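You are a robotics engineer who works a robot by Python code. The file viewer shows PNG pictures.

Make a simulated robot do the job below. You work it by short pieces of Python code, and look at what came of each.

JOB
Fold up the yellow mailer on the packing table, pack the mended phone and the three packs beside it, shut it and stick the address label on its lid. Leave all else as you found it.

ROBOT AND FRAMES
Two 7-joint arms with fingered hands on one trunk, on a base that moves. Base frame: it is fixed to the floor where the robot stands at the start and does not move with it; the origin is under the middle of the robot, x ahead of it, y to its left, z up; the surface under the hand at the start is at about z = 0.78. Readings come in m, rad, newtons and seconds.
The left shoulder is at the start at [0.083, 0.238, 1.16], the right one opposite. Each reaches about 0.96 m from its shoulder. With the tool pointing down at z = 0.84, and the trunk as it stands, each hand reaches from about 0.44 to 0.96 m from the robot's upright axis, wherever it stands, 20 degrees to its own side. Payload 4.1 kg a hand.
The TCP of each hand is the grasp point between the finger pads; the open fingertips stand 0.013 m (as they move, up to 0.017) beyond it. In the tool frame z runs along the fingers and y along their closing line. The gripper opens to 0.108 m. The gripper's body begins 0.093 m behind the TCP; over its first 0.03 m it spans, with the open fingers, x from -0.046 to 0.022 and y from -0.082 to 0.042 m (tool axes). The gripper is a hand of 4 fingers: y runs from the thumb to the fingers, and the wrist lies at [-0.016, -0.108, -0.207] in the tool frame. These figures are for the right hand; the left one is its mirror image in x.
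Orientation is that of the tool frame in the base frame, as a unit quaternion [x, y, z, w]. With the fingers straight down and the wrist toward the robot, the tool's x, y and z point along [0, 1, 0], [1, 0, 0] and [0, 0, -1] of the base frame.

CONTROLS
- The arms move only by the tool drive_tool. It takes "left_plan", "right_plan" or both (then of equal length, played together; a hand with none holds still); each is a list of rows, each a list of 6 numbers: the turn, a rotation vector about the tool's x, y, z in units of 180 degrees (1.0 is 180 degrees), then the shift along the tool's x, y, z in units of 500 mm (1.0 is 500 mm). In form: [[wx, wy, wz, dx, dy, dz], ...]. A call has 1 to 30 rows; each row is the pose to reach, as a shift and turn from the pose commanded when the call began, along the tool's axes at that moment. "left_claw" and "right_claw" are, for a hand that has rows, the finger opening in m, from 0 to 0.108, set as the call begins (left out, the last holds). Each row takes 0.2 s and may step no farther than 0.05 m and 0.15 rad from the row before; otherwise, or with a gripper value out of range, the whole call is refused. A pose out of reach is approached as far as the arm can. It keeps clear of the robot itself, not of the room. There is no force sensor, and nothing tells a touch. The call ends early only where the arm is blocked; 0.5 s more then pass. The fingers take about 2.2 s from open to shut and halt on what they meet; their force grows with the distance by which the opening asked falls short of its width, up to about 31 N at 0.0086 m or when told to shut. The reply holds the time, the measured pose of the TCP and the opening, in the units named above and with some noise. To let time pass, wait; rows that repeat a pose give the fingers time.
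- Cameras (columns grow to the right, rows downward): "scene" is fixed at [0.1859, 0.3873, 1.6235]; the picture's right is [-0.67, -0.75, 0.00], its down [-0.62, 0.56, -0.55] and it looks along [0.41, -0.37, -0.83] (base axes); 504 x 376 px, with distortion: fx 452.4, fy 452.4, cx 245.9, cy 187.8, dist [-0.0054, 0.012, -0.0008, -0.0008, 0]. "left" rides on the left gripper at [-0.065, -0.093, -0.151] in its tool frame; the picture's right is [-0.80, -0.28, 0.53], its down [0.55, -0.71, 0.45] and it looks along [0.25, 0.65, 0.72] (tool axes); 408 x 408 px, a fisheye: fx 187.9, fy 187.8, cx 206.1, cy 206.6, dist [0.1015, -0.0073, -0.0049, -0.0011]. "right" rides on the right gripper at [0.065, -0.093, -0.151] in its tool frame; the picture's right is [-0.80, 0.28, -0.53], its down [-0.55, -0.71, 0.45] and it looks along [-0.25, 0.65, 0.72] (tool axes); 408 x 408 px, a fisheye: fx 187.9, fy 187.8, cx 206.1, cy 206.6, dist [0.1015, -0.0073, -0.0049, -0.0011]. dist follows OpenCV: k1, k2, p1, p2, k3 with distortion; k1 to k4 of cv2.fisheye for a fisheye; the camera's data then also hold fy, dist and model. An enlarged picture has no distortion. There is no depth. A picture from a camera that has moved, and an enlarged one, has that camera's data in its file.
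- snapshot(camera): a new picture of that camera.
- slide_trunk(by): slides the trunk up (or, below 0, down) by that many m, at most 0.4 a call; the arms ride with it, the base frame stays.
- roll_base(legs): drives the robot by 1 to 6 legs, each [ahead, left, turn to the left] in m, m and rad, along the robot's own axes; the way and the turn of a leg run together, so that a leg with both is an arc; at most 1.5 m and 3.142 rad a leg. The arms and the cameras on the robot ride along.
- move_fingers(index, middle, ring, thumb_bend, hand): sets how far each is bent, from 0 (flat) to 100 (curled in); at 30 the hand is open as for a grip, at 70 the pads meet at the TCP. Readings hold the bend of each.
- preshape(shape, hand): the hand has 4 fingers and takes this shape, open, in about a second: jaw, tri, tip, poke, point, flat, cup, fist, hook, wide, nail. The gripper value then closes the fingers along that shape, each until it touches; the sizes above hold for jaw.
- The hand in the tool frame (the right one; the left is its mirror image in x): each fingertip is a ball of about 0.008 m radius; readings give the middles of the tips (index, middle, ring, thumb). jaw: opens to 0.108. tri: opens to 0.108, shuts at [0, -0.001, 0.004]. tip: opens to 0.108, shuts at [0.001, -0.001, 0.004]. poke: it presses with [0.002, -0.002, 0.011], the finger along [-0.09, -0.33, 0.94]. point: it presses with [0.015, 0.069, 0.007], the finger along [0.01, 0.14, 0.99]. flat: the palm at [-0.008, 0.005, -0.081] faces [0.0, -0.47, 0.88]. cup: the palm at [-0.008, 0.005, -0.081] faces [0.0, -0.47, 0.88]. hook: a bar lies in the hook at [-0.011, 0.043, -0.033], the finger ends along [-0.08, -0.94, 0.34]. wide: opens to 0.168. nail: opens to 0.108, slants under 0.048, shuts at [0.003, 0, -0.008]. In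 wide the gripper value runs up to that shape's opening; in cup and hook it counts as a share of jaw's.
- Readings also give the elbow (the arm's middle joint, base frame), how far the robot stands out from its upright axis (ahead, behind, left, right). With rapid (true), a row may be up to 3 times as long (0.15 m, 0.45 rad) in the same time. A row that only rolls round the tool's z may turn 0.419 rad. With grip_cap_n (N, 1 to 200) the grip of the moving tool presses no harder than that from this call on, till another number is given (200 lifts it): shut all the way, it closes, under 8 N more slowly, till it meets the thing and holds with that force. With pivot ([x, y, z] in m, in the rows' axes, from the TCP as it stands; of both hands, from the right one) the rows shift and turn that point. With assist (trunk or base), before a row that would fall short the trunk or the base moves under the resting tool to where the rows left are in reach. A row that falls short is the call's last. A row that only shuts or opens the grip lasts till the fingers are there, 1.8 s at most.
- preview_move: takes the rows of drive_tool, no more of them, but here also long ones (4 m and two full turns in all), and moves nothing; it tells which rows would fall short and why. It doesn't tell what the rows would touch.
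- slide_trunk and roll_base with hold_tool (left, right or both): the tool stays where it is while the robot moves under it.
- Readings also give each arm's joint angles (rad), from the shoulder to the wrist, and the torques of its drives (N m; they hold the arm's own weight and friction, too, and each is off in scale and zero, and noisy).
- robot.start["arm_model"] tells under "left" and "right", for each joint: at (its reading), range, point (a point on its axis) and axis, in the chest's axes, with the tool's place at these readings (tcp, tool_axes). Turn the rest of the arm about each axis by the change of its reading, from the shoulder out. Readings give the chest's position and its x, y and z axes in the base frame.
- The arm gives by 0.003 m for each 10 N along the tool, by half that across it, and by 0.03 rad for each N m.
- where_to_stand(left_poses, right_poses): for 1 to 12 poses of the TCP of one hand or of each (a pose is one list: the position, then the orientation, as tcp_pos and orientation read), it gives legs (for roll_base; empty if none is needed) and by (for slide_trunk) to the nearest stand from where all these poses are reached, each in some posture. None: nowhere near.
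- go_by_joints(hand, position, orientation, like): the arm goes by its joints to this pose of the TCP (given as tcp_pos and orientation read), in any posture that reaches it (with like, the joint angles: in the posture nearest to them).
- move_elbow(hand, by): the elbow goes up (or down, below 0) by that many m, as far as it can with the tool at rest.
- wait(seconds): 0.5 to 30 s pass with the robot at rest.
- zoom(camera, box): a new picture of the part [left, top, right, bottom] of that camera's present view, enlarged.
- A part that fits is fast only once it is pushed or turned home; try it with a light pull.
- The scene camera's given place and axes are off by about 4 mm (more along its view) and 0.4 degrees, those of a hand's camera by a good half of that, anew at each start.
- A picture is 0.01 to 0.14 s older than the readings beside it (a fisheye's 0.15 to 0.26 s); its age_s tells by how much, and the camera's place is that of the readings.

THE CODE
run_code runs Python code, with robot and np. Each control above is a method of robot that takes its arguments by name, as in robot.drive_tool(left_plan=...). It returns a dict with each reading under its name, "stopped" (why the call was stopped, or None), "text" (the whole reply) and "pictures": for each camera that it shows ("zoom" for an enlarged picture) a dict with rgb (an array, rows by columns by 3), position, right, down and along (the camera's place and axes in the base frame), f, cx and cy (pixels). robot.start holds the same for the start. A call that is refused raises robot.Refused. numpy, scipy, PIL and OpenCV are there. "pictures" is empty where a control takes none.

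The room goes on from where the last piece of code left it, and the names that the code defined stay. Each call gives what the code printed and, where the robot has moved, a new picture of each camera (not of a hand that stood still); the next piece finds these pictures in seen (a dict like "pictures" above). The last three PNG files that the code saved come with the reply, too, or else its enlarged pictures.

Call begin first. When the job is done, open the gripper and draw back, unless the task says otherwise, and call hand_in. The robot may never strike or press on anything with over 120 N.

Request:
begin()

```text
The code runs in /workdir/runs/start0.
time_s: 0.0
left_tcp_pos: [0.6406, 0.2698, 0.9449]
left_orientation: [0.707, 0.707, 0.0, 0.0]
left_opening: 0.1076
left_shape: jaw
left_bend: [30.0, 30.0, 30.0, 30.0]
left_fingertips: [[-0.0088, 0.0608, 0.0042], [0.0103, 0.0611, 0.004], [0.0276, 0.0624, -0.0004], [0.0068, -0.0613, 0.0026]]
left_joint angles: [0.616, 0.36, -0.096, 2.051, 0.314, -1.948, 0.408]
left_joint torques: [27.45, 6.12, 2.47, 4.05, -0.91, 0.47, 0.03]
left_elbow: [0.3253, 0.3409, 0.886]
right_tcp_pos: [0.6075, -0.1983, 1.0073]
right_orientation: [0.706, 0.708, -0.001, -0.001]
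right_opening: 0.1077
right_shape: jaw
right_bend: [30.0, 30.0, 30.0, 30.0]
right_fingertips: [[0.0086, 0.0612, 0.0039], [-0.011, 0.0627, 0.0041], [-0.0278, 0.0614, -0.0003], [-0.0068, -0.0608, 0.0027]]
right_joint angles: [1.037, 1.007, -0.593, 1.946, -2.155, 1.637, -2.224]
right_joint torques: [18.47, 7.47, 9.69, 2.92, 0.34, -0.56, -0.15]
right_elbow: [0.3611, -0.5011, 1.1118]
trunk travel left (down, up): [-0.663, 0.277]
robot x, y, heading: [-0.0004, -0.0015, -0.003]
stands out: [0.724, 0.289, 0.414, 0.582]
chest position: [0.0056, -0.0004, 1.1549]
chest axes: [[1.0, 0.0, -0.0042], [0.0, 1.0, 0.0004], [0.0042, -0.0004, 1.0]]
at 0 s; pictures: scene, right, left
```

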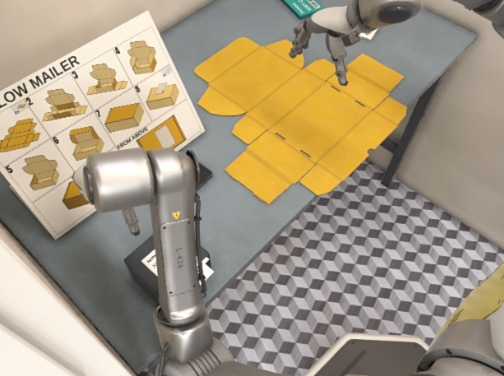

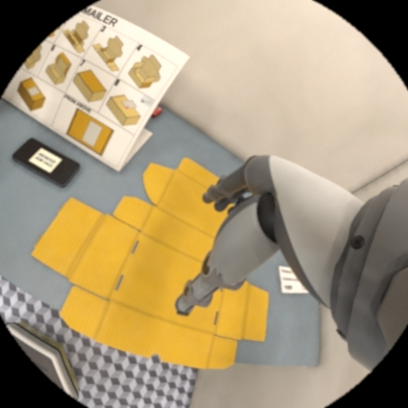

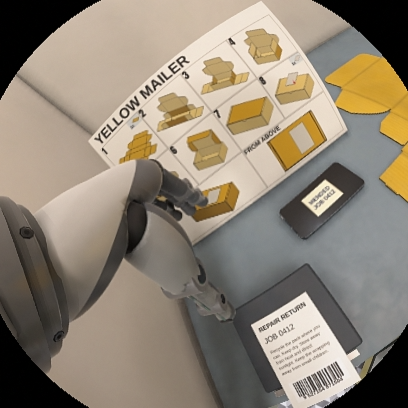

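```python
print(robot.start.keys())
print(robot.start['arm_model'])
from PIL import Image
import cv2
r=robot.zoom(camera='left',box=[80,0,360,260])
print(r['text'])
r=robot.zoom(camera='scene',box=[0,0,220,250])
r=robot.zoom(camera='scene',box=[180,0,430,220])
```

```text
dict_keys(['stopped', 'text', 'time_s', 'left_tcp_pos', 'left_orientation', 'left_opening', 'left_shape', 'left_bend', 'left_fingertips', 'left_joint angles', 'left_joint torques', 'left_elbow', 'right_tcp_pos', 'right_orientation', 'right_opening', 'right_shape', 'right_bend', 'right_fingertips', 'right_joint angles', 'right_joint torques', 'right_elbow', 'trunk travel left (down, up)', 'robot x, y, heading', 'stands out', 'chest position', 'chest axes', 'pictures', 'arm_model'])
{'left': {'at': [0.61575, 0.36024, -0.09669, 2.05024, 0.31346, -1.94744, 0.40788], 'range': [[-1.15192, 2.96706], [-0.40143, 2.56563], [-2.56563, 2.56563], [0.03491, 2.51327], [-2.86234, 2.86234], [-2.00713, 2.00713], [-3.00197, 3.00197]], 'point': [[0.0651, 0.1661, 0.0005], [0.0777, 0.2385, 0.0044], [0.1443, 0.2727, -0.0827], [0.3253, 0.3444, -0.2696], [0.4014, 0.31, -0.1976], [0.5239, 0.2871, 0.0001], [0.5574, 0.2871, -0.0435]], 'axis': [[0.0012, -0.9554, -0.2952], [0.814, -0.1705, 0.5553], [-0.5798, -0.298, 0.7583], [-0.0426, -0.9183, -0.3935], [-0.4545, 0.3685, -0.8109], [-0.3149, -0.9181, -0.2407], [-0.6077, 0.0002, 0.7942]], 'slides': [False, False, False, False, False, False, False], 'tcp': [0.6337, 0.2709, -0.206], 'tool_axes': [[-0.0001, 1.0, -0.0003], [1.0, 0.0001, 0.0074], [0.0074, -0.0003, -1.0]]}, 'right': {'at': [1.03742, 1.00775, -0.59254, 1.94674, -2.15478, 1.63677, -2.2239], 'range': [[-1.15192, 2.96706], [-0.40143, 2.56563], [-2.56563, 2.56563], [0.03491, 2.51327], [-2.86234, 2.86234], [-2.00713, 2.00713], [-3.00197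, 3.00197]], 'point': [[0.0651, -0.1652, 0.0006], [0.0838, -0.2357, 0.011], [0.159, -0.3201, -0.009], [0.3577, -0.4995, -0.0435], [0.432, -0.4308, 0.0002], [0.4899, -0.2132, 0.0632], [0.5233, -0.2132, 0.0195]], 'axis': [[-0.0012, -0.9552, 0.2959], [-0.5049, -0.2548, -0.8247], [0.655, -0.7353, -0.1739], [-0.1843, -0.3787, 0.907], [0.4411, 0.7928, 0.4206], [-0.6312, 0.6072, -0.4826], [0.6075, 0.0002, -0.7943]], 'slides': [False, False, False, False, False, False, False], 'tcp': [0.5996, -0.197, -0.143], 'tool_axes': [[-0.0005, 1.0, -0.0002], [1.0, 0.0005, 0.0072], [0.0072, -0.0002, -1.0]]}}
0.51 times; it has an f, cx and cy of its own
at 0 s; pictures: 002_zoom.png, 003_zoom.png, 004_zoom.png
```

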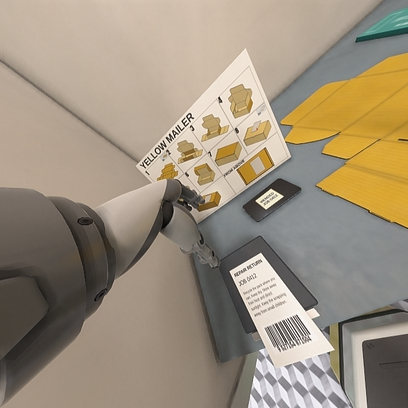

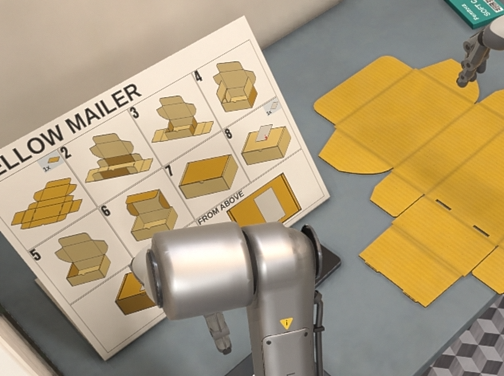

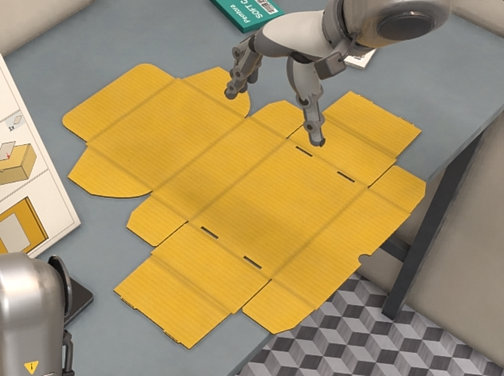

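```python
r=robot.zoom(camera='scene',box=[0,75,95,160]); print(r['text'])
r=robot.zoom(camera='scene',box=[80,35,185,115])
r=robot.zoom(camera='scene',box=[15,125,115,205])
```

```text
4.42 times; it has an f, cx and cy of its own
at 0 s; pictures: 005_zoom.png, 006_zoom.png, 007_zoom.png
```

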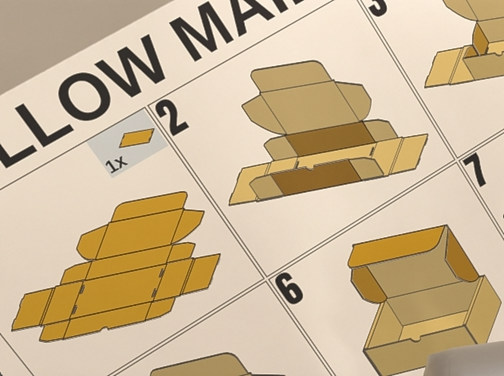

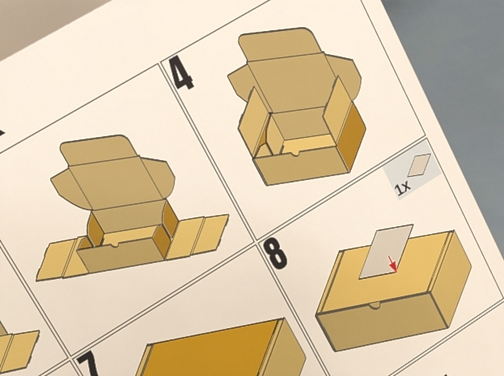

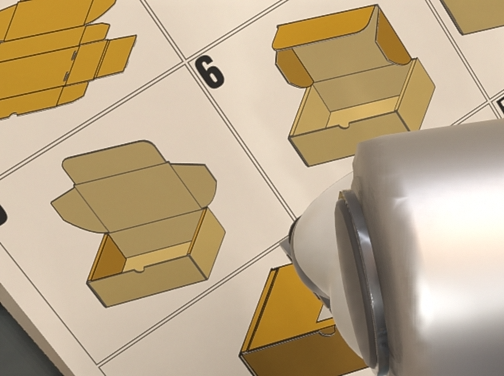

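```python
r=robot.zoom(camera='scene',box=[250,0,400,80]); print(r['text'])
r=robot.zoom(camera='left',box=[240,270,390,408])
r=robot.zoom(camera='right',box=[260,245,330,315])
```

```text
3.36 times; it has an f, cx and cy of its own
at 0 s; pictures: 008_zoom.png, 009_zoom.png, 010_zoom.png
```

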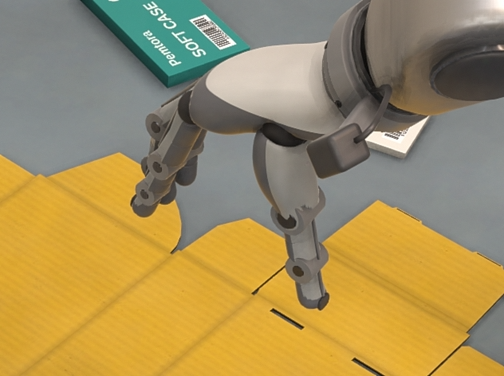

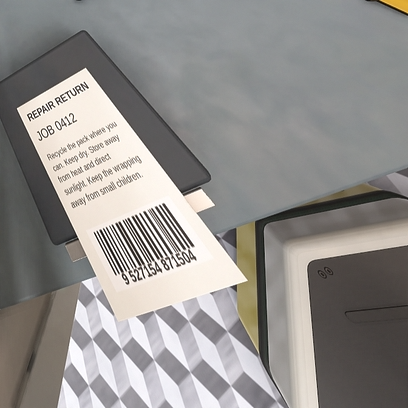

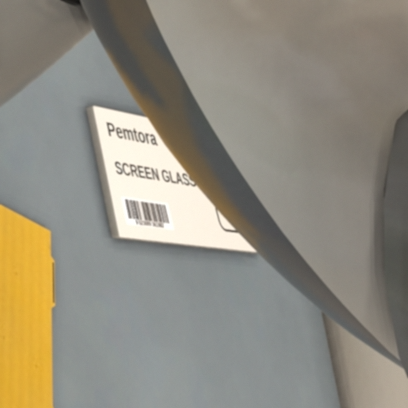

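```python
src = r'''
import numpy as np, cv2, time
from PIL import Image, ImageDraw
from scipy.spatial.transform import Rotation as Rot, Slerp
np.set_printoptions(precision=4, suppress=True, linewidth=150)
def unit(v):
    v=np.array(v,float); return v/np.linalg.norm(v)
def cam_R(p): return np.array([p['right'],p['down'],p['along']],float)
def ray(p,uv):
    uv=np.array(uv,float).reshape(-1,1,2)
    K=np.array([[p['f'],0,p['cx']],[0,p.get('fy',p['f']),p['cy']],[0,0,1.]])
    d=p.get('dist',None)
    if d is None: n=cv2.undistortPoints(uv,K,np.zeros(5))
    elif len(d)==4: n=cv2.fisheye.undistortPoints(uv,K,np.array(d,float))
    else: n=cv2.undistortPoints(uv,K,np.array(d,float))
    n=n.reshape(-1,2); v=np.c_[n,np.ones(len(n))]@cam_R(p)
    return v/np.linalg.norm(v,axis=1,keepdims=True)
def onz(p,uv,z):
    v=ray(p,uv); o=np.array(p['position']); t=(z-o[2])/v[:,2]
    return o+v*t[:,None]
def onplane(p,uv,P0,n):
    v=ray(p,uv); o=np.array(p['position']); n=np.array(n,float); t=((np.array(P0)-o)@n)/(v@n)
    return o+v*t[:,None]
def proj(p,P):
    P=np.array(P,float).reshape(-1,3); c=(P-np.array(p['position']))@cam_R(p).T
    fx=p['f']; fy=p.get('fy',fx); d=p.get('dist',None)
    if d is not None and len(d)==4:
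        r=np.hypot(c[:,0],c[:,1])+1e-12; th=np.arctan2(r,c[:,2])
        td=th*(1+d[0]*th**2+d[1]*th**4+d[2]*th**6+d[3]*th**8)
        return np.c_[fx*td*c[:,0]/r+p['cx'],fy*td*c[:,1]/r+p['cy']]
    x=c[:,0]/c[:,2]; y=c[:,1]/c[:,2]
    if d is not None:
        r2=x*x+y*y; k=1+d[0]*r2+d[1]*r2**2+d[4]*r2**3
        x,y=x*k+2*d[2]*x*y+d[3]*(r2+2*x*x), y*k+d[2]*(r2+2*y*y)+2*d[3]*x*y
    return np.c_[fx*x+p['cx'],fy*y+p['cy']]
def tri(obs):
    A=np.zeros((3,3)); b=np.zeros(3); L=[]
    for p,uv in obs:
        v=ray(p,uv)[0]; o=np.array(p['position']); M=np.eye(3)-np.outer(v,v); A+=M; b+=M@o; L.append((M,o))
    X=np.linalg.solve(A,b)
    return X,[round(float(np.linalg.norm(M@(X-o))),4) for M,o in L]
def ortho(p,x0,x1,y0,y1,z,res=0.001,grid=0.05):
    # top view: up = +x, left = +y
    xs=np.arange(x1,x0,-res); ys=np.arange(y1,y0,-res)
    X,Y=np.meshgrid(xs,ys,indexing='ij'); P=np.c_[X.ravel(),Y.ravel(),np.full(X.size,z)]
    uv=proj(p,P).astype(np.float32).reshape(len(xs),len(ys),2)
    im=cv2.remap(np.ascontiguousarray(p['rgb']).astype(np.uint8),uv[...,0],uv[...,1],cv2.INTER_CUBIC)
    if grid:
        ov=im.copy()
        for g in np.arange(np.ceil(x0/grid)*grid,x1,grid):
            r=int(round((x1-g)/res)); cv2.line(ov,(0,r),(im.shape[1],r),(0,0,255),1); cv2.putText(im,'%.2f'%g,(2,r-2),0,0.4,(255,0,0),1);cv2.putText(ov,'%.2f'%g,(2,r-2),0,0.4,(255,0,0),1)
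        for g in np.arange(np.ceil(y0/grid)*grid,y1,grid):
            c=int(round((y1-g)/res)); cv2.line(ov,(c,0),(c,im.shape[0]),(0,0,255),1); cv2.putText(im,'%.2f'%g,(c+2,12),0,0.4,(255,0,0),1);cv2.putText(ov,'%.2f'%g,(c+2,12),0,0.4,(255,0,0),1)
        im=cv2.addWeighted(im,0.75,ov,0.25,0)
    return im
def save(im,name):
    Image.fromarray(np.asarray(im).astype(np.uint8)).save(name)
def Rzy(z,y):
    z=unit(z); y=np.array(y,float); y=unit(y-z*(y@z)); return np.c_[np.cross(y,z),y,z]
def rot(axis,deg): return Rot.from_rotvec(unit(axis)*np.radians(deg)).as_matrix()
RD=Rzy([0,0,-1],[1,0,0])
'''
open('h1.py','w').write(src); exec(src)
S=robot.start
p=S['pictures']['scene']; print({k:v for k,v in p.items() if k!='rgb'})
p=S['pictures']['right']; print({k:v for k,v in p.items() if k!='rgb'})
save(ortho(S['pictures']['scene'],0.3,1.15,-0.75,0.6,0.78,0.00125),'a.png')
save(ortho(S['pictures']['right'],0.3,1.15,-0.75,0.6,0.78,0.00125),'b.png')
save(ortho(S['pictures']['left'],0.3,1.15,-0.75,0.6,0.78,0.00125),'c.png')
```

```text
{'position': array([0.1859, 0.3873, 1.6235]), 'right': array([-0.6662, -0.7458,  0.    ]), 'down': array([-0.6214,  0.5551, -0.553 ]), 'along': array([ 0.4124, -0.3684, -0.8332]), 'f': 452.4, 'cx': 245.9, 'cy': 187.8, 'fy': 452.4, 'dist': array([-0.0054,  0.012 , -0.0008, -0.0008,  0.    ]), 'model': 'radial', 'age_s': 0.066}
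{'position': array([ 0.5153, -0.1324,  1.1568]), 'right': array([ 0.2855, -0.7977,  0.5311]), 'down': array([-0.7062, -0.5498, -0.4462]), 'along': array([ 0.6479, -0.2477, -0.7203]), 'f': 187.9, 'cx': 206.1, 'cy': 206.6, 'fy': 187.8, 'dist': array([ 0.1015, -0.0073, -0.0049, -0.0011]), 'model': 'fisheye', 'age_s': 0.2}
at 0 s; pictures: a.png, b.png, c.png
```

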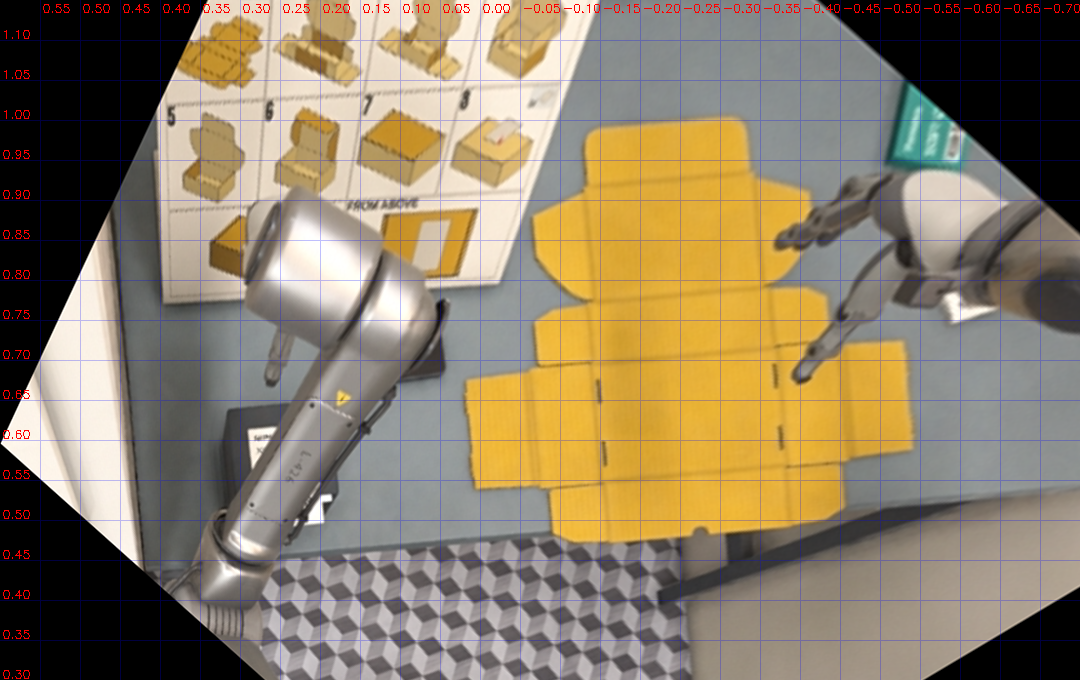

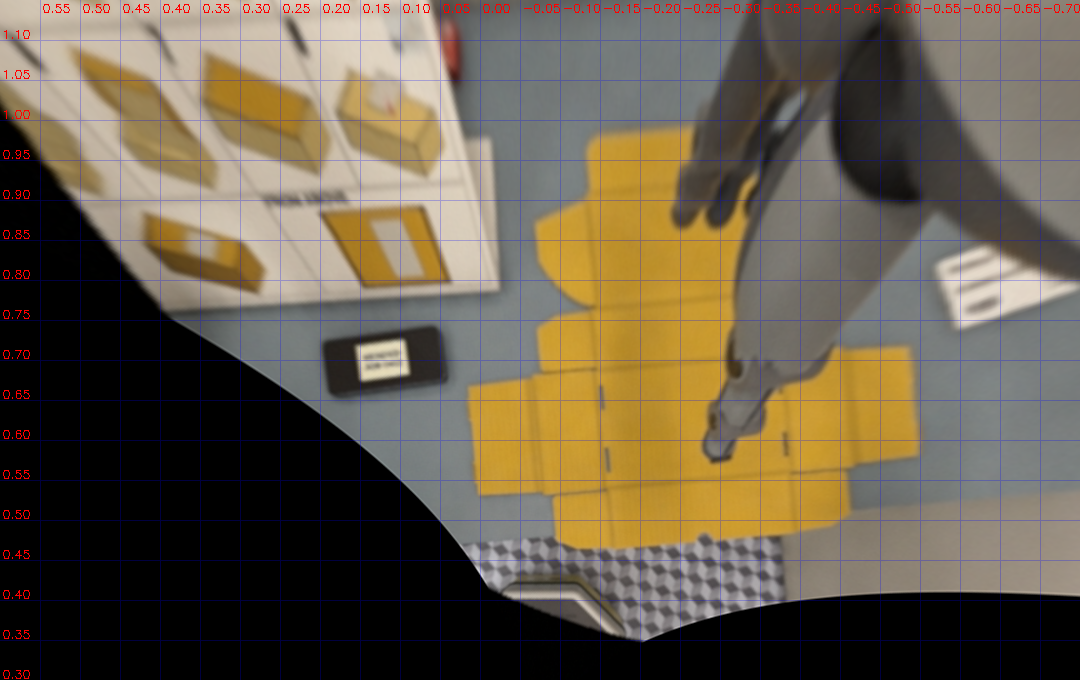

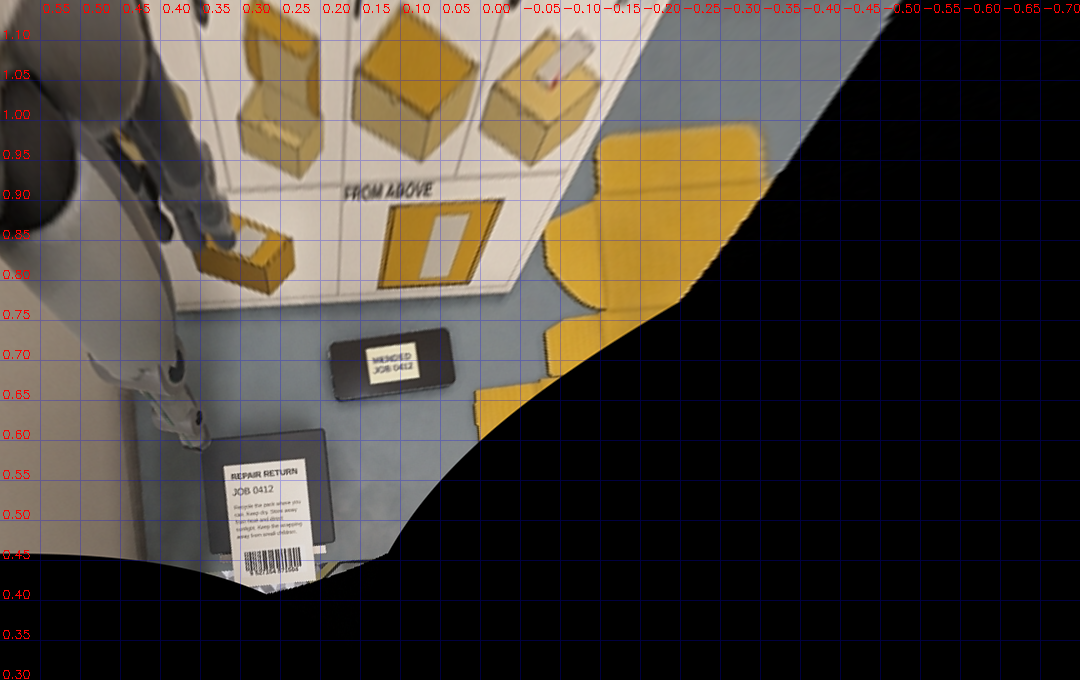

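```python
src = r'''
HS=('left','right')
def meas(r,h): return np.array(r[h+'_tcp_pos'],float), Rot.from_quat(r[h+'_orientation']).as_matrix()
class G: pass
if 'ST' not in globals():
    ST=G(); ST.last=robot.start; ST.cmd={h:meas(robot.start,h) for h in HS}; ST.log=[]
def upd(r,sync=()):
    ST.last=r
    for h in sync: ST.cmd[h]=meas(r,h)
    return r
def angd(A,B): return np.linalg.norm(Rot.from_matrix(A.T@B).as_rotvec())
def interp(a,b,t):
    rv=Rot.from_matrix(a[1].T@b[1]).as_rotvec()
    return (a[0]+(b[0]-a[0])*t, a[1]@Rot.from_rotvec(rv*t).as_matrix())
def nsteps(a,b,ds,da):
    return max(1,int(np.ceil(max(np.linalg.norm(b[0]-a[0])/ds, angd(a[1],b[1])/da)-1e-6)))
def torows(h,poses):
    pc,Rc=ST.cmd[h]
    return [list(map(float,np.r_[Rot.from_matrix(Rc.T@R).as_rotvec()/np.pi, Rc.T@(p-pc)/0.5])) for p,R in poses]
def norm_wp(h,w):
    if w is None: return None
    if isinstance(w,tuple): w=[w]
    out=[]; cur=ST.cmd[h]
    for p,R in w:
        cur=(np.array(p,float) if p is not None else cur[0], np.array(R,float) if R is not None else cur[1]); out.append(cur)
    return out
def dense(W,ds,da):
    n=max(len(w) for w in W.values()); D={h:[] for h in W}; cur={h:ST.cmd[h] for h in W}
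    for i in range(n):
        nx={h:W[h][min(i,len(W[h])-1)] for h in W}
        k=max(nsteps(cur[h],nx[h],ds,da) for h in W)
        for h in W: D[h]+= [interp(cur[h],nx[h],(j+1)/k) for j in range(k)]
        cur=nx
    return D
def rep(r=None,hs=HS):
    r=r or ST.last
    for h in hs:
        p,R=meas(r,h); pc,Rc=ST.cmd[h]
        print(h,'p',p,'err_mm',np.round((p-pc)*1000,1),'ang',round(np.degrees(angd(R,Rc)),1),'open',r[h+'_opening'],'q',np.round(r[h+'_joint angles'],2),'elb',np.round(r[h+'_elbow'],2))
def mv(L=None,R=None,lc=None,rc=None,ds=0.03,da=0.12,hold=0,quiet=False,**kw):
    W={h:norm_wp(h,w) for h,w in (('left',L),('right',R)) if w is not None}
    if lc is not None and 'left' not in W: W['left']=[ST.cmd['left']]
    if rc is not None and 'right' not in W: W['right']=[ST.cmd['right']]
    D=dense(W,ds,da)
    for h in D: D[h]+=[D[h][-1]]*hold
    n=len(next(iter(D.values()))); i=0; ok=True
    while i<n:
        a=dict(kw)
        for h in D: a[h+'_plan']=torows(h,D[h][i:i+30])
        if i==0:
            if lc is not None: a['left_claw']=float(lc)
            if rc is not None: a['right_claw']=float(rc)
        r=robot.drive_tool(**a); ST.last=r
        for h in D: ST.cmd[h]=D[h][min(i+30,n)-1]
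        if r['stopped'] or 'short' in r['text'].split('time_s')[0]:
            print('STOP:',r['stopped'],'|',r['text'].split('time_s')[0][:600]); rep(r,list(D))
            for h in D: ST.cmd[h]=meas(r,h)
            ok=False; break
        i+=30
    if not quiet and ok: rep(r,list(D))
    ST.ok=ok
    return r
def pv(L=None,R=None):
    a={}
    for h,w in (('left',L),('right',R)):
        if w is not None: a[h+'_plan']=torows(h,norm_wp(h,w))
    r=robot.preview_move(**a); print(r['text'][:900]); return r
def snap(c): 
    r=robot.snapshot(camera=c); return r['pictures'][c]
def zm(c,box):
    r=robot.zoom(camera=c,box=[int(b) for b in box]); return r['pictures']['zoom']
def quat(R): return list(map(float,Rot.from_matrix(R).as_quat()))
'''
open('h2.py','w').write(src); exec(src)
Rr=rot([0,0,1],-25)@RD
pv(R=([0.56,-0.42,1.10],Rr))
r=mv(R=([0.56,-0.42,1.10],Rr)); print(r['text'])
```

```text
every row is in reach
right fingertips at the last pose, as now bent (base frame): [[0.618, -0.437, 1.097], [0.611, -0.454, 1.097], [0.603, -0.471, 1.101], [0.501, -0.399, 1.098]]
right p [ 0.5581 -0.4214  1.1022] err_mm [-1.9 -1.4  2.2] ang 0.4 open 0.1077 q [ 0.84  1.51 -0.32  1.89 -1.92  1.64 -2.2 ] elb [ 0.22 -0.59  1.2 ]
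time_s: 2.9
left_tcp_pos: [0.6407, 0.2694, 0.9451]
left_orientation: [0.707, 0.707, 0.001, -0.001]
left_opening: 0.1076
left_shape: jaw
left_bend: [30.0, 30.0, 30.0, 30.0]
left_fingertips: [[-0.0088, 0.0608, 0.0042], [0.0103, 0.0611, 0.004], [0.0276, 0.0624, -0.0004], [0.0068, -0.0613, 0.0026]]
left_joint angles: [0.614, 0.36, -0.096, 2.046, 0.311, -1.943, 0.405]
left_joint torques: [26.82, 6.38, 2.24, 3.65, -0.91, 0.39, -0.02]
left_elbow: [0.3251, 0.3445, 0.8846]
right_tcp_pos: [0.5581, -0.4214, 1.1022]
right_orientation: [0.844, 0.536, 0.002, -0.002]
right_opening: 0.1077
right_shape: jaw
right_bend: [30.0, 30.0, 30.0, 30.0]
right_fingertips: [[0.0086, 0.0612, 0.0039], [-0.011, 0.0627, 0.0041], [-0.0278, 0.0614, -0.0003], [-0.0068, -0.0608, 0.0027]]
right_joint angles: [0.841, 1.508, -0.319, 1.894, -1.92, 1.644, -2.197]
right_joint torques: [12.52, 11.78, 9.87, 0.88, 0.32, -0.55, -0.16]
right_elbow: [0.2163, -0.5947, 1.1984]
right joints allow a turn about the tool's z of: [5.411, -0.524]
trunk travel left (down, up): [-0.663, 0.277]
robot x, y, heading: [-0.0004, -0.0015, -0.003]
stands out: [0.724, 0.289, 0.413, 0.672]
chest position: [0.0039, -0.0015, 1.1571]
chest axes: [[1.0, -0.0001, -0.0037], [0.0001, 1.0, 0.0011], [0.0037, -0.0011, 1.0]]
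at 3 s; pictures: scene, right
```

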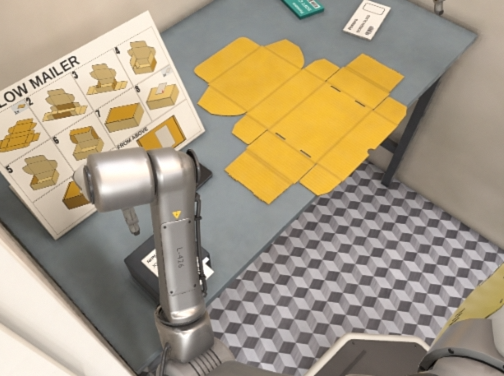

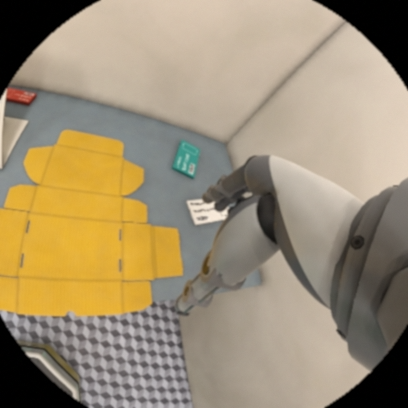

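```python
p=seen['right']
save(ortho(p,0.3,1.35,-1.0,0.35,0.78,0.00125),'a.png')
z=zm('right',[0,70,70,140]); save(z['rgb'],'b.png')
z=zm('right',[160,130,240,235]); save(z['rgb'],'c.png')
```

```text
at 3 s; pictures: a.png, b.png, c.png
```

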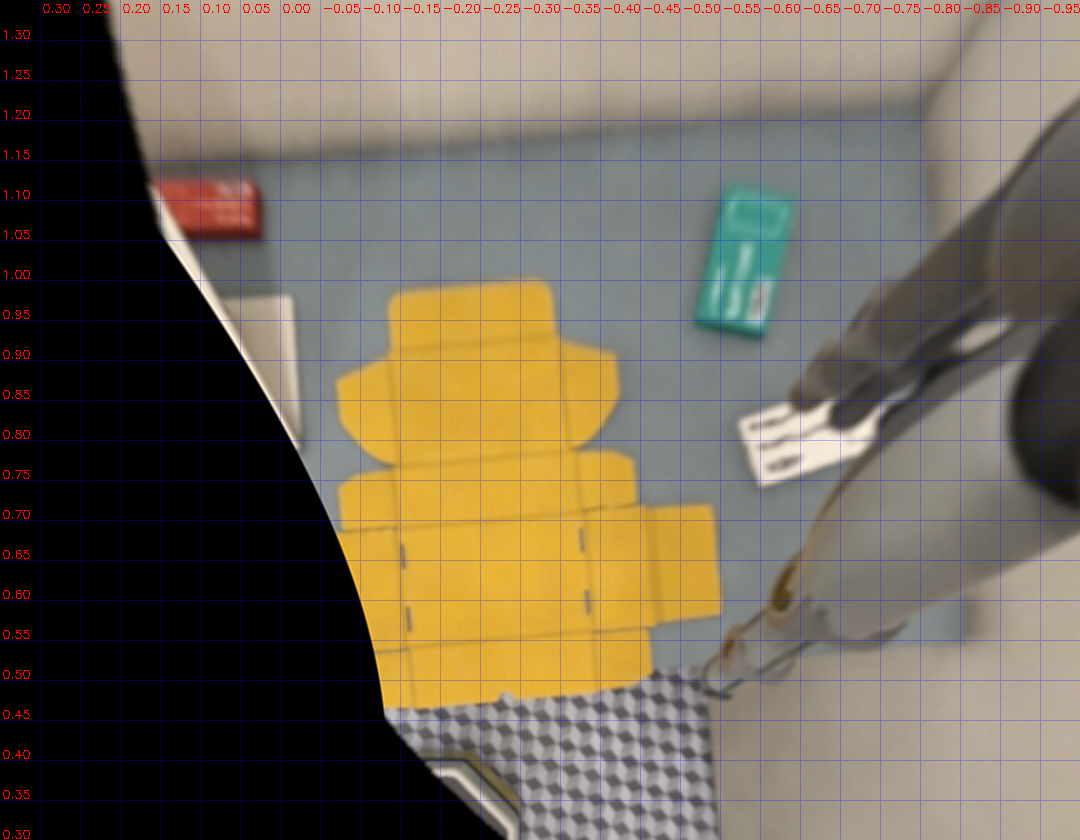

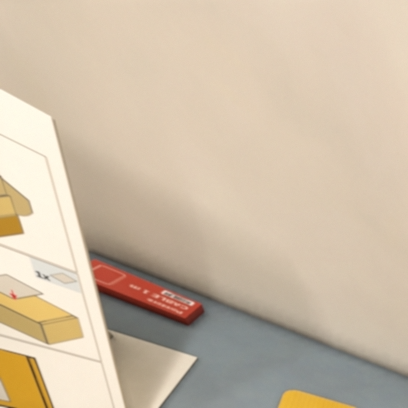

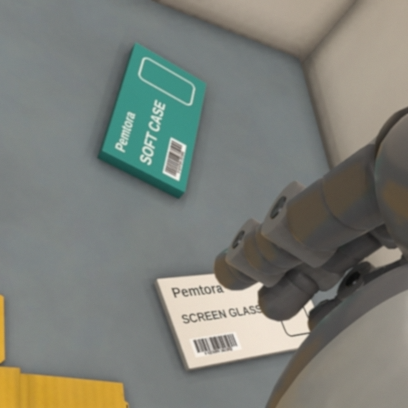

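```python
z=zm('left',[255,95,345,185]); save(z['rgb'],'a.png')
z=zm('left',[175,165,255,235]); save(z['rgb'],'b.png')
z=zm('scene',[0,170,260,376]); save(z['rgb'],'c.png')
```

```text
at 3 s; pictures: a.png, b.png, c.png
```

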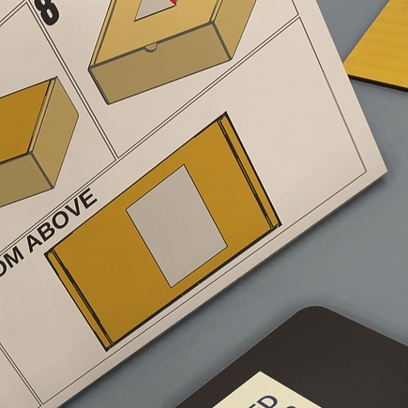

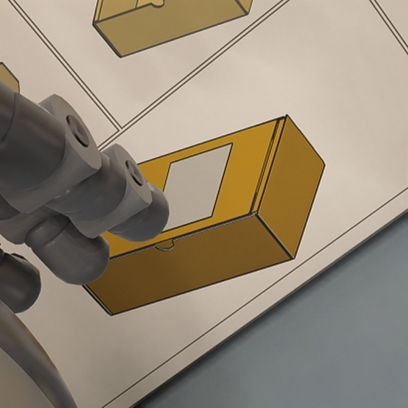

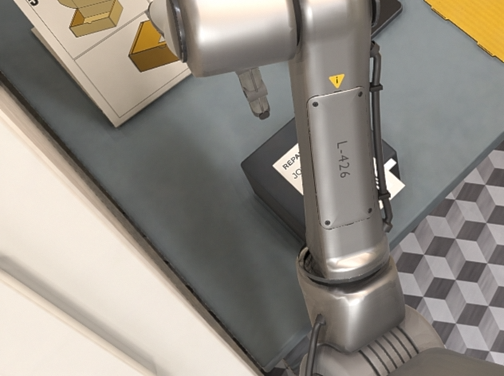

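```python
ps=snap('scene'); pr=snap('right')
print(onz(ps,[[392,172],[440,208],[490,245]],0.0))
print(onz(pr,[[180,318],[186,360],[192,405]],0.0))
print(onz(ps,[[0,225],[130,370]],0.78))
save(cv2.resize(ps['rgb'],None,fx=2,fy=2,interpolation=cv2.INTER_CUBIC),'a.png')
save(cv2.resize(snap('left')['rgb'],None,fx=2,fy=2,interpolation=cv2.INTER_CUBIC),'b.png')
```

```text
[[ 0.6221 -0.8671  0.    ]
 [ 0.3717 -0.8691  0.    ]
 [ 0.138  -0.8729  0.    ]]
[[ 0.42   -0.8934  0.    ]
 [ 0.1352 -0.9177  0.    ]
 [-0.1895 -0.933   0.    ]]
[[0.8799 0.4665 0.78  ]
 [0.4514 0.4245 0.78  ]]
at 3 s; pictures: a.png, b.png
```

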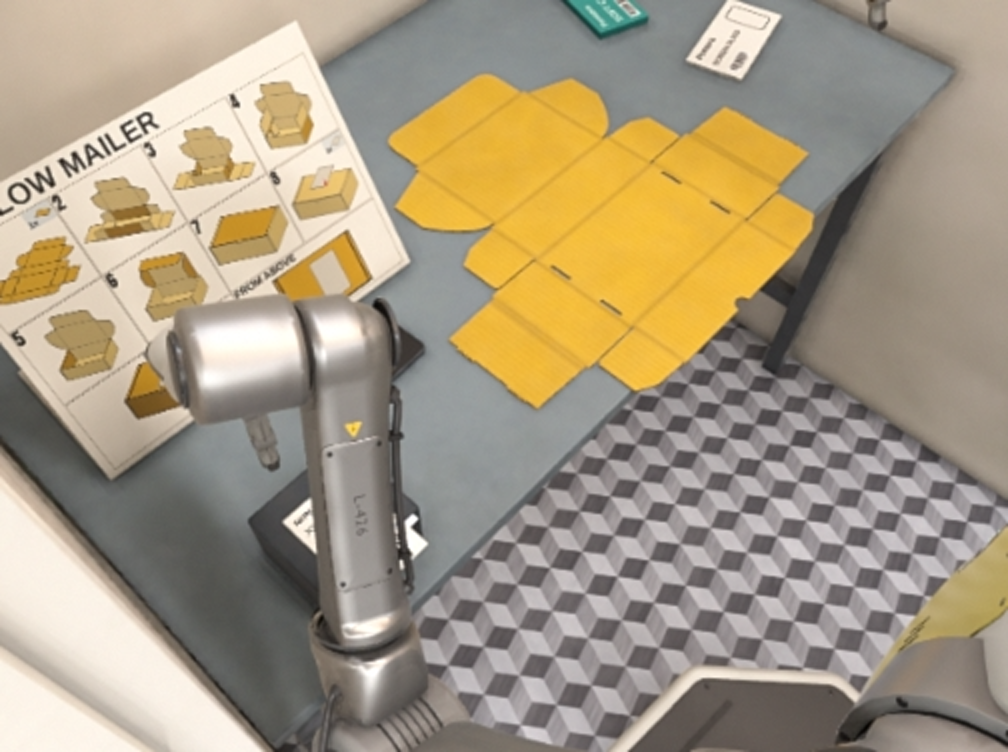

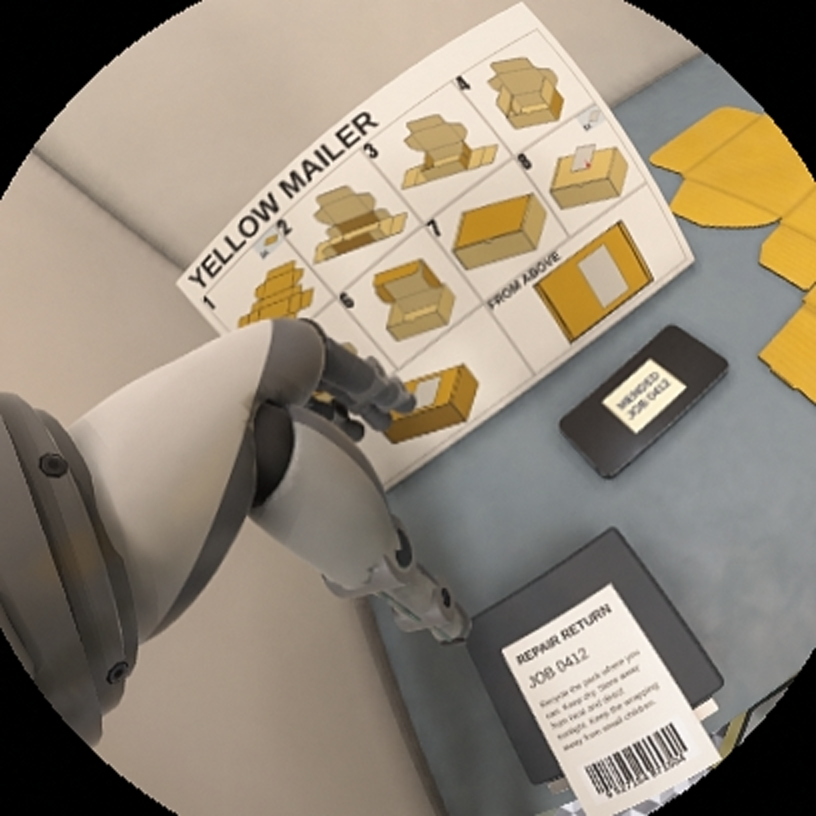

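```python
z=zm('scene',[290,220,504,376]); save(z['rgb'],'a.png')
Rr=rot([0,0,1],-25)@rot([0,1,0],40)@RD
pv(R=([0.42,-0.42,1.08],Rr))
```

```text
every row is in reach
right fingertips at the last pose, as now bent (base frame): [[0.463, -0.429, 1.038], [0.455, -0.447, 1.037], [0.45, -0.464, 1.04], [0.372, -0.405, 1.118]]
at 3 s; pictures: scene, a.png
```

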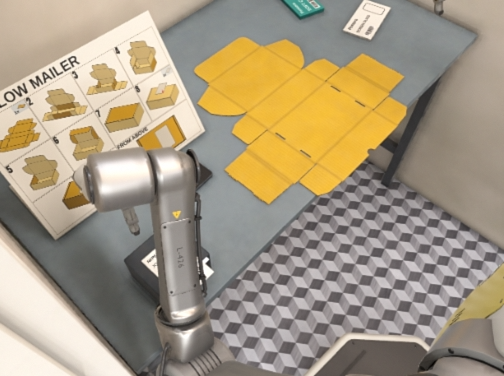

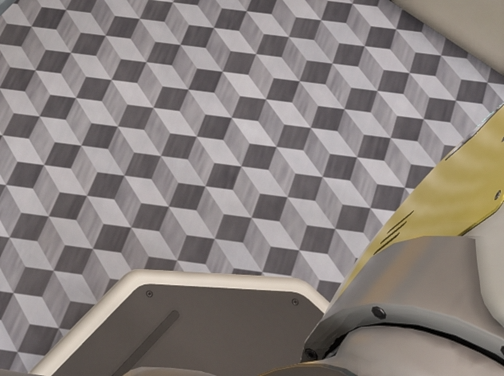

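```python
src = r'''
from scipy.optimize import least_squares
AM=robot.start['arm_model']
def chest(r=None):
    r=r or ST.last
    return np.array(r['chest position'],float), np.array(r['chest axes'],float).T
def _rod(a,t):
    K=np.array([[0,-a[2],a[1]],[a[2],0,-a[0]],[-a[1],a[0],0]]); return np.eye(3)+np.sin(t)*K+(1-np.cos(t))*K@K
_AM={h:dict(at=np.array(AM[h]['at']),rg=np.array(AM[h]['range']),pt=np.array(AM[h]['point']),ax=np.array([unit(a) for a in AM[h]['axis']]),tcp=np.array(AM[h]['tcp']),R=Rot.from_matrix(np.array(AM[h]['tool_axes']).T).as_matrix()) for h in HS}
def fk(h,q,ch=None,full=False):
    m=_AM[h]; c,C=ch or chest(); R=np.eye(3); t=np.zeros(3); pts=[]; axs=[]
    for i in range(7):
        pts.append(R@m['pt'][i]+t); axs.append(R@m['ax'][i])
        Ri=_rod(m['ax'][i],q[i]-m['at'][i]); ti=m['pt'][i]-Ri@m['pt'][i]
        t=R@ti+t; R=R@Ri
    p=c+C@(R@m['tcp']+t); Rt=C@R@m['R']
    if full: return p,Rt,c+np.array(pts)@C.T,np.array(axs)@C.T
    return p,Rt
def ik(h,p,R,q0,ch=None,w=0.002,it=60):
    m=_AM[h]; q=np.clip(np.array(q0,float),m['rg'][:,0]+0.03,m['rg'][:,1]-0.03)
    for k in range(it):
        pp,RR,pts,axs=fk(h,q,ch,True)
        e=np.r_[p-pp,0.3*Rot.from_matrix(R@RR.T).as_rotvec()]
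        if np.linalg.norm(e)<2e-4: break
        J=np.vstack([np.cross(axs,pp-pts).T,0.3*axs.T])
        for _ in range(3):
            dq=J.T@np.linalg.solve(J@J.T+1e-4*np.eye(6),e)
            bad=((q+dq*1e-3<m['rg'][:,0]+0.03)&(dq<0))|((q+dq*1e-3>m['rg'][:,1]-0.03)&(dq>0))
            if not bad.any(): break
            J=J.copy(); J[:,bad]=0
        s=max(1,np.abs(dq).max()/0.3); q=np.clip(q+dq/s,m['rg'][:,0]+0.03,m['rg'][:,1]-0.03)
    return q,np.linalg.norm(e)
def iks(h,p,R,ch=None,n=40,seed=0):
    rg=_AM[h]['rg']; rs=np.random.RandomState(seed); out=[]
    for i in range(n):
        q,e=ik(h,np.array(p,float),R,rs.uniform(rg[:,0]*0.8+rg[:,1]*0.2,rg[:,0]*0.2+rg[:,1]*0.8),ch)
        if e<1e-3:
            pts=fk(h,q,ch,True)[2]; out.append((float(np.minimum(q-rg[:,0],rg[:,1]-q).min()),q,pts[3]))
    out.sort(key=lambda t:-t[0]); return out
'''
open('h3.py','w').write(src); exec(src)
for h in HS:
    p,R,pts,axs=fk(h,ST.last[h+'_joint angles'],full=True); print(p,ST.last[h+'_tcp_pos'],pts[3],ST.last[h+'_elbow']); print(pts)
P0=robot.start['pictures']
print('board TR',tri([(P0['scene'],[148,11]),(P0['right'],[189,56]),(P0['left'],[261,1.5])]))
print('board BR',tri([(P0['scene'],[205,130]),(P0['right'],[119,170]),(P0['left'],[347,131])]))
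print('board BL',onz(P0['scene'],[55,238],0.78))
```

```text
[0.6377 0.2706 0.9476] [0.6407, 0.2694, 0.9451] [0.3277 0.3432 0.8862] [0.3251, 0.3445, 0.8846]
[[0.069  0.1646 1.1575]
 [0.0816 0.237  1.1615]
 [0.1477 0.2713 1.074 ]
 [0.3277 0.3432 0.8862]
 [0.4045 0.309  0.9575]
 [0.5288 0.2863 1.1542]
 [0.5621 0.2864 1.1104]]
[ 0.5528 -0.4209  1.1034] [0.5581, -0.4214, 1.1022] [ 0.2133 -0.5989  1.1977] [0.2163, -0.5947, 1.1984]
[[ 0.069  -0.1667  1.1573]
 [ 0.0852 -0.2382  1.1642]
 [ 0.1156 -0.3488  1.1699]
 [ 0.2133 -0.5989  1.1977]
 [ 0.3061 -0.567   1.2478]
 [ 0.4467 -0.3909  1.31  ]
 [ 0.4769 -0.4046  1.2661]]
board TR (array([ 0.9322, -0.0152,  1.0441]), [0.0059, 0.0012, 0.0056])
board BR (array([ 0.7841, -0.0241,  0.7887]), [0.0072, 0.0017, 0.0076])
board BL [[0.7746 0.3948 0.78  ]]
at 3 s; pictures: none, as the robot has not moved
```

```python
r=upd(robot.slide_trunk(by=0.17),HS); rep()
ql=np.array(ST.last['left_joint angles'])
print(fk('right',ql))
q,e=ik('right',np.array([0.60,-0.22,1.10]),RD,ql); print(q,e,fk('right',q,full=True)[2][3])
r=upd(robot.go_by_joints(hand='right',position=[0.60,-0.22,1.10],orientation=quat(RD),like=list(map(float,q))),['right']); print(r['text'][:300]); rep(); print(r['stands out'])
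```

```text
left p [0.6424 0.2693 1.1132] err_mm [0. 0. 0.] ang 0.0 open 0.1076 q [ 0.62  0.36 -0.1   2.05  0.31 -1.95  0.41] elb [0.33 0.34 1.06]
right p [ 0.5573 -0.4202  1.2702] err_mm [0. 0. 0.] ang 0.0 open 0.1077 q [ 0.85  1.51 -0.31  1.89 -1.92  1.66 -2.2 ] elb [ 0.22 -0.6   1.36]
(array([ 0.6372, -0.2714,  1.1162]), array([[ 0.0002,  1.    ,  0.0012],
       [ 1.    , -0.0002, -0.0002],
       [-0.0002,  0.0012, -1.    ]]))
[ 0.5687  0.3924 -0.2761  2.1837  0.3158 -1.9757  0.608 ] 1.6900120735391107e-05 [ 0.3125 -0.3548  1.0436]
time_s: 9.8
left_tcp_pos: [0.642, 0.2692, 1.1149]
left_orientation: [0.707, 0.707, 0.0, 0.0]
left_opening: 0.1076
left_shape: jaw
left_bend: [30.0, 30.0, 30.0, 30.0]
left_fingertips: [[-0.0088, 0.0608, 0.0042], [0.0103, 0.0611, 0.004], [0.0276, 0.0624, -0.0004], [0.0068, -0.0613, 0.0026]]
left_joint
left p [0.642  0.2692 1.1149] err_mm [-0.4 -0.1  1.7] ang 0.2 open 0.1076 q [ 0.62  0.36 -0.1   2.05  0.31 -1.95  0.41] elb [0.33 0.34 1.06]
right p [ 0.5994 -0.2195  1.1001] err_mm [0. 0. 0.] ang 0.0 open 0.1078 q [ 0.69  0.86 -0.62  2.27  0.64 -1.71  1.08] elb [ 0.32 -0.49  1.15]
[0.724, 0.289, 0.414, 0.57]
at 10 s; pictures: scene, right, left
```

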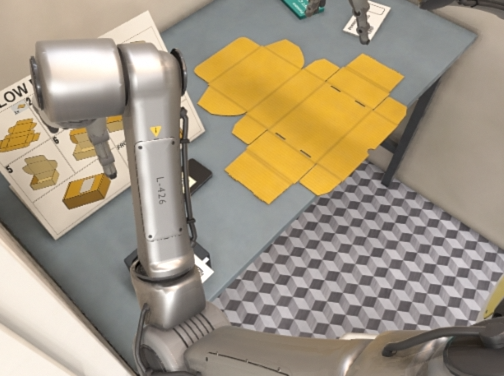

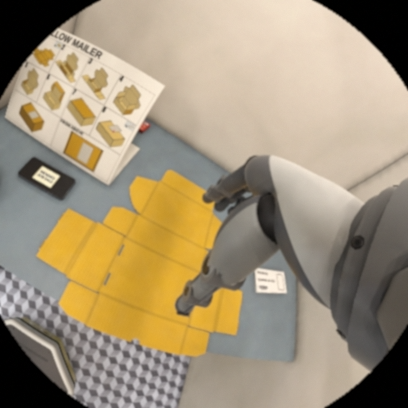

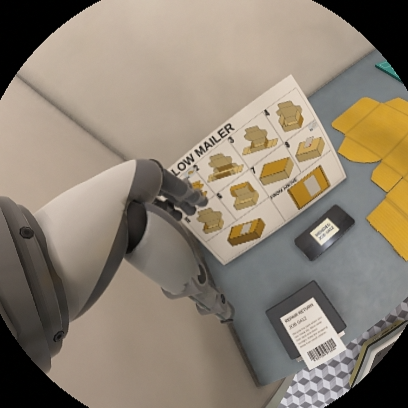

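```python
r=mv(L=([0.58,0.20,1.02],RD),R=([0.58,-0.20,1.02],RD))
r=upd(robot.move_elbow(hand='right',by=-0.1)); rep(); print(r['stands out'])
```

```text
left p [0.5823 0.2002 1.0228] err_mm [2.3 0.2 2.8] ang 0.3 open 0.1076 q [ 0.38  0.25 -0.31  2.17  0.1  -1.84  0.49] elb [0.25 0.31 0.99]
right p [ 0.5807 -0.1968  1.0206] err_mm [0.7 3.2 0.6] ang 0.3 open 0.1078 q [ 0.56  0.79 -0.75  2.25  0.43 -1.63  1.12] elb [ 0.29 -0.47  1.11]
left p [0.581  0.2025 1.0238] err_mm [1.  2.5 3.8] ang 0.3 open 0.1076 q [ 0.38  0.25 -0.3   2.17  0.1  -1.84  0.49] elb [0.25 0.31 0.99]
right p [ 0.5794 -0.1966  1.0211] err_mm [-0.6  3.4  1.1] ang 0.3 open 0.1078 q [ 0.41  0.43 -0.44  2.2   0.22 -1.8   0.71] elb [ 0.26 -0.37  1.02]
[0.663, 0.289, 0.383, 0.449]
at 13 s; pictures: scene, right, left
```

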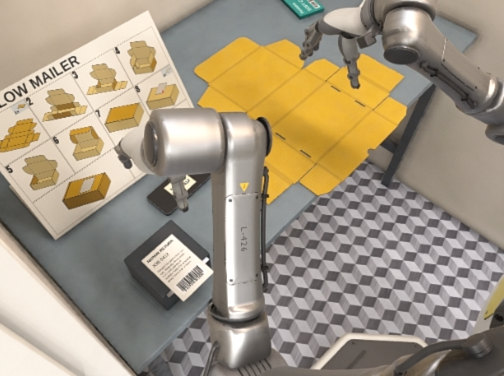

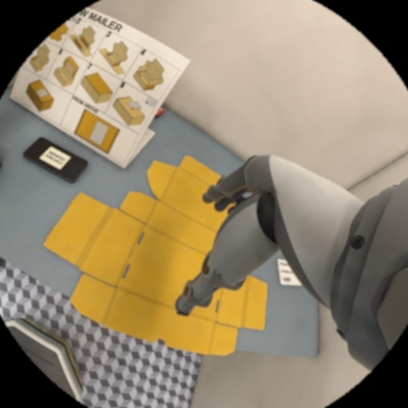

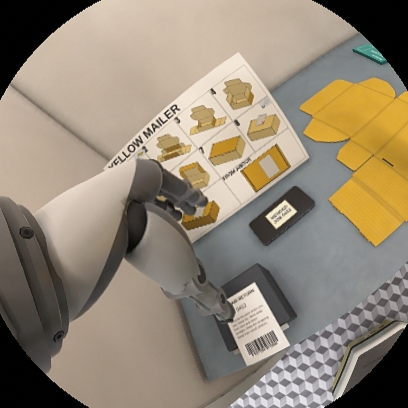

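```python
r=upd(robot.roll_base(legs=[[0.02,-0.27,0],[0,0,0.08]]),HS); print(r['stopped'],r['robot x, y, heading'],r['chest position'],r['stands out']); rep()
```

```text
None [0.0146, -0.2635, 0.08] [0.0226, -0.2649, 1.3252] [0.663, 0.289, 0.382, 0.451]
left p [ 0.5822 -0.0183  1.0246] err_mm [0. 0. 0.] ang 0.0 open 0.1076 q [ 0.38  0.25 -0.3   2.17  0.1  -1.84  0.49] elb [0.24 0.07 0.99]
right p [ 0.6116 -0.4145  1.0213] err_mm [0. 0. 0.] ang 0.0 open 0.1078 q [ 0.41  0.43 -0.45  2.2   0.22 -1.8   0.71] elb [ 0.31 -0.62  1.01]
at 15 s; pictures: scene, right, left
```

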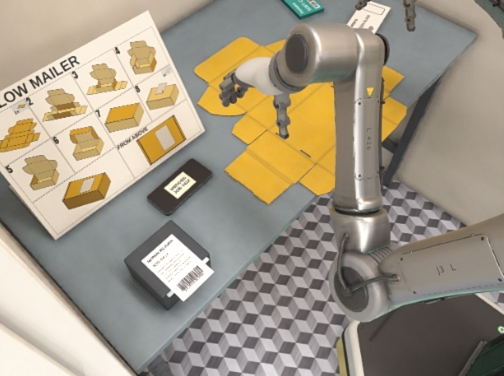

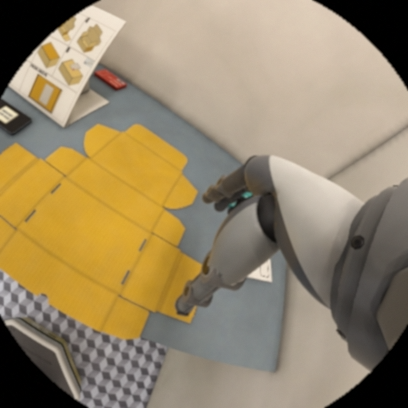

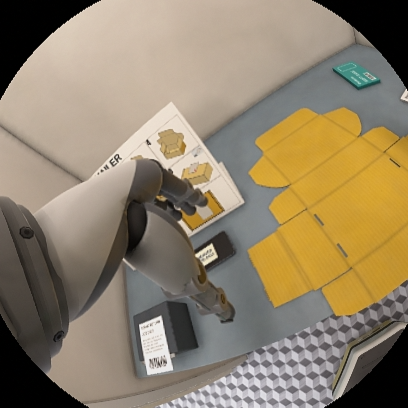

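```python
TH=np.radians(4.4)
def Rw(yaw=0,pitch=0,roll=0):
    # tool down; pitch>0 tilts the fingers forward (away from wrist), yaw about vertical rel. to table
    return rot([0,0,1],yaw+np.degrees(TH))@rot([0,1,0],-pitch)@rot([1,0,0],roll)@RD
views=[]
def take(h):
    robot.wait(seconds=0.6); r=robot.snapshot(camera=h); views.append((h,r['pictures'][h])); return r
for p,R in [([0.58,-0.38,0.98],Rw(0)),([0.64,-0.38,0.90],Rw(30,-10)),([0.60,-0.36,1.06],Rw(-20,-15)),([0.74,-0.40,0.98],Rw(55,-10)),([0.66,-0.42,0.90],Rw(10,10))]:
    mv(R=(p,R),ds=0.04); r=take('right')
mv(R=([0.60,-0.50,1.0],Rw(0)),ds=0.04)
for p,R in [([0.58,-0.15,0.98],Rw(0)),([0.63,-0.15,0.90],Rw(-30,-10)),([0.59,-0.17,1.06],Rw(20,-15)),([0.72,-0.14,0.98],Rw(-55,-10)),([0.64,-0.11,0.90],Rw(-10,10))]:
    mv(L=(p,R),ds=0.04); r=take('left')
mv(L=([0.52,0.12,0.98],Rw(0)),ds=0.04)
views.append(('scene',snap('scene')))
ims=[ortho(p,0.43,1.05,-0.60,0.06,0.783,0.002,0) for h,p in views]
ims.append(ims[0]*0)
save(np.vstack([np.hstack(ims[i*4:i*4+4]) for i in range(3)]),'a.png')
print(r.keys())
```

```text
right p [ 0.5812 -0.3801  0.9784] err_mm [ 1.2 -0.1 -1.6] ang 0.2 open 0.1078 q [ 0.33  0.38 -0.57  2.2   0.08 -1.75  0.76] elb [ 0.27 -0.6   1.  ]
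right p [ 0.6416 -0.3826  0.8983] err_mm [ 1.6 -2.6 -1.7] ang 0.3 open 0.1078 q [ 0.46  0.48 -0.57  1.84  0.56 -1.44  0.28] elb [ 0.32 -0.63  1.03]
right p [ 0.6006 -0.3604  1.0583] err_mm [ 0.6 -0.4 -1.7] ang 0.3 open 0.1078 q [ 0.82  0.65 -0.77  2.15  0.75 -2.02  1.55] elb [ 0.42 -0.64  1.14]
right p [ 0.7411 -0.4011  0.9814] err_mm [ 1.1 -1.1  1.4] ang 0.4 open 0.1078 q [ 0.95  0.79 -0.92  1.55  1.26 -1.15 -0.14] elb [ 0.44 -0.67  1.2 ]
right p [ 0.6582 -0.4202  0.8998] err_mm [-1.8 -0.2 -0.2] ang 0.3 open 0.1078 q [ 0.35  0.7  -0.75  1.93  0.14 -1.06  0.87] elb [ 0.28 -0.7   1.05]
right p [ 0.5977 -0.4996  1.0009] err_mm [-2.3  0.4  0.9] ang 0.2 open 0.1078 q [ 0.35  0.92 -0.58  2.28  0.45 -1.48  0.99] elb [ 0.27 -0.77  1.11]
left p [ 0.5774 -0.1494  0.979 ] err_mm [-2.6  0.6 -1. ] ang 0.4 open 0.1076 q [ 0.44  0.21 -0.69  2.05 -0.03 -1.78  0.82] elb [0.26 0.04 0.99]
left p [ 0.6312 -0.15    0.8999] err_mm [ 1.2  0.  -0.1] ang 0.2 open 0.1076 q [ 0.56  0.32 -0.68  1.74  0.46 -1.47  0.38] elb [0.3  0.08 1.03]
left p [ 0.5901 -0.1688  1.0592] err_mm [ 0.1  1.2 -0.8] ang 0.1 open 0.1077 q [ 0.96  0.5  -0.91  2.04  0.77 -2.02  1.68] elb [0.4  0.11 1.16]
left p [ 0.7187 -0.138   0.9782] err_mm [-1.3  2.  -1.8] ang 0.1 open 0.1077 q [ 1.09  0.62 -1.09  1.52  1.19 -1.1   0.09] elb [0.41 0.14 1.21]
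left p [ 0.6395 -0.1082  0.8988] err_mm [-0.5  1.8 -1.2] ang 0.1 open 0.1077 q [ 0.53  0.6  -1.    1.86  0.05 -1.15  1.09] elb [0.27 0.17 1.05]
left p [0.5227 0.1243 0.9787] err_mm [ 2.7  4.3 -1.3] ang 0.4 open 0.1077 q [ 0.27  1.23 -0.68  2.28  0.49 -1.15  1.11] elb [0.14 0.33 1.19]
dict_keys(['stopped', 'text', 'taken', 'pictures'])
at 44 s; pictures: scene, right, left, a.png
```

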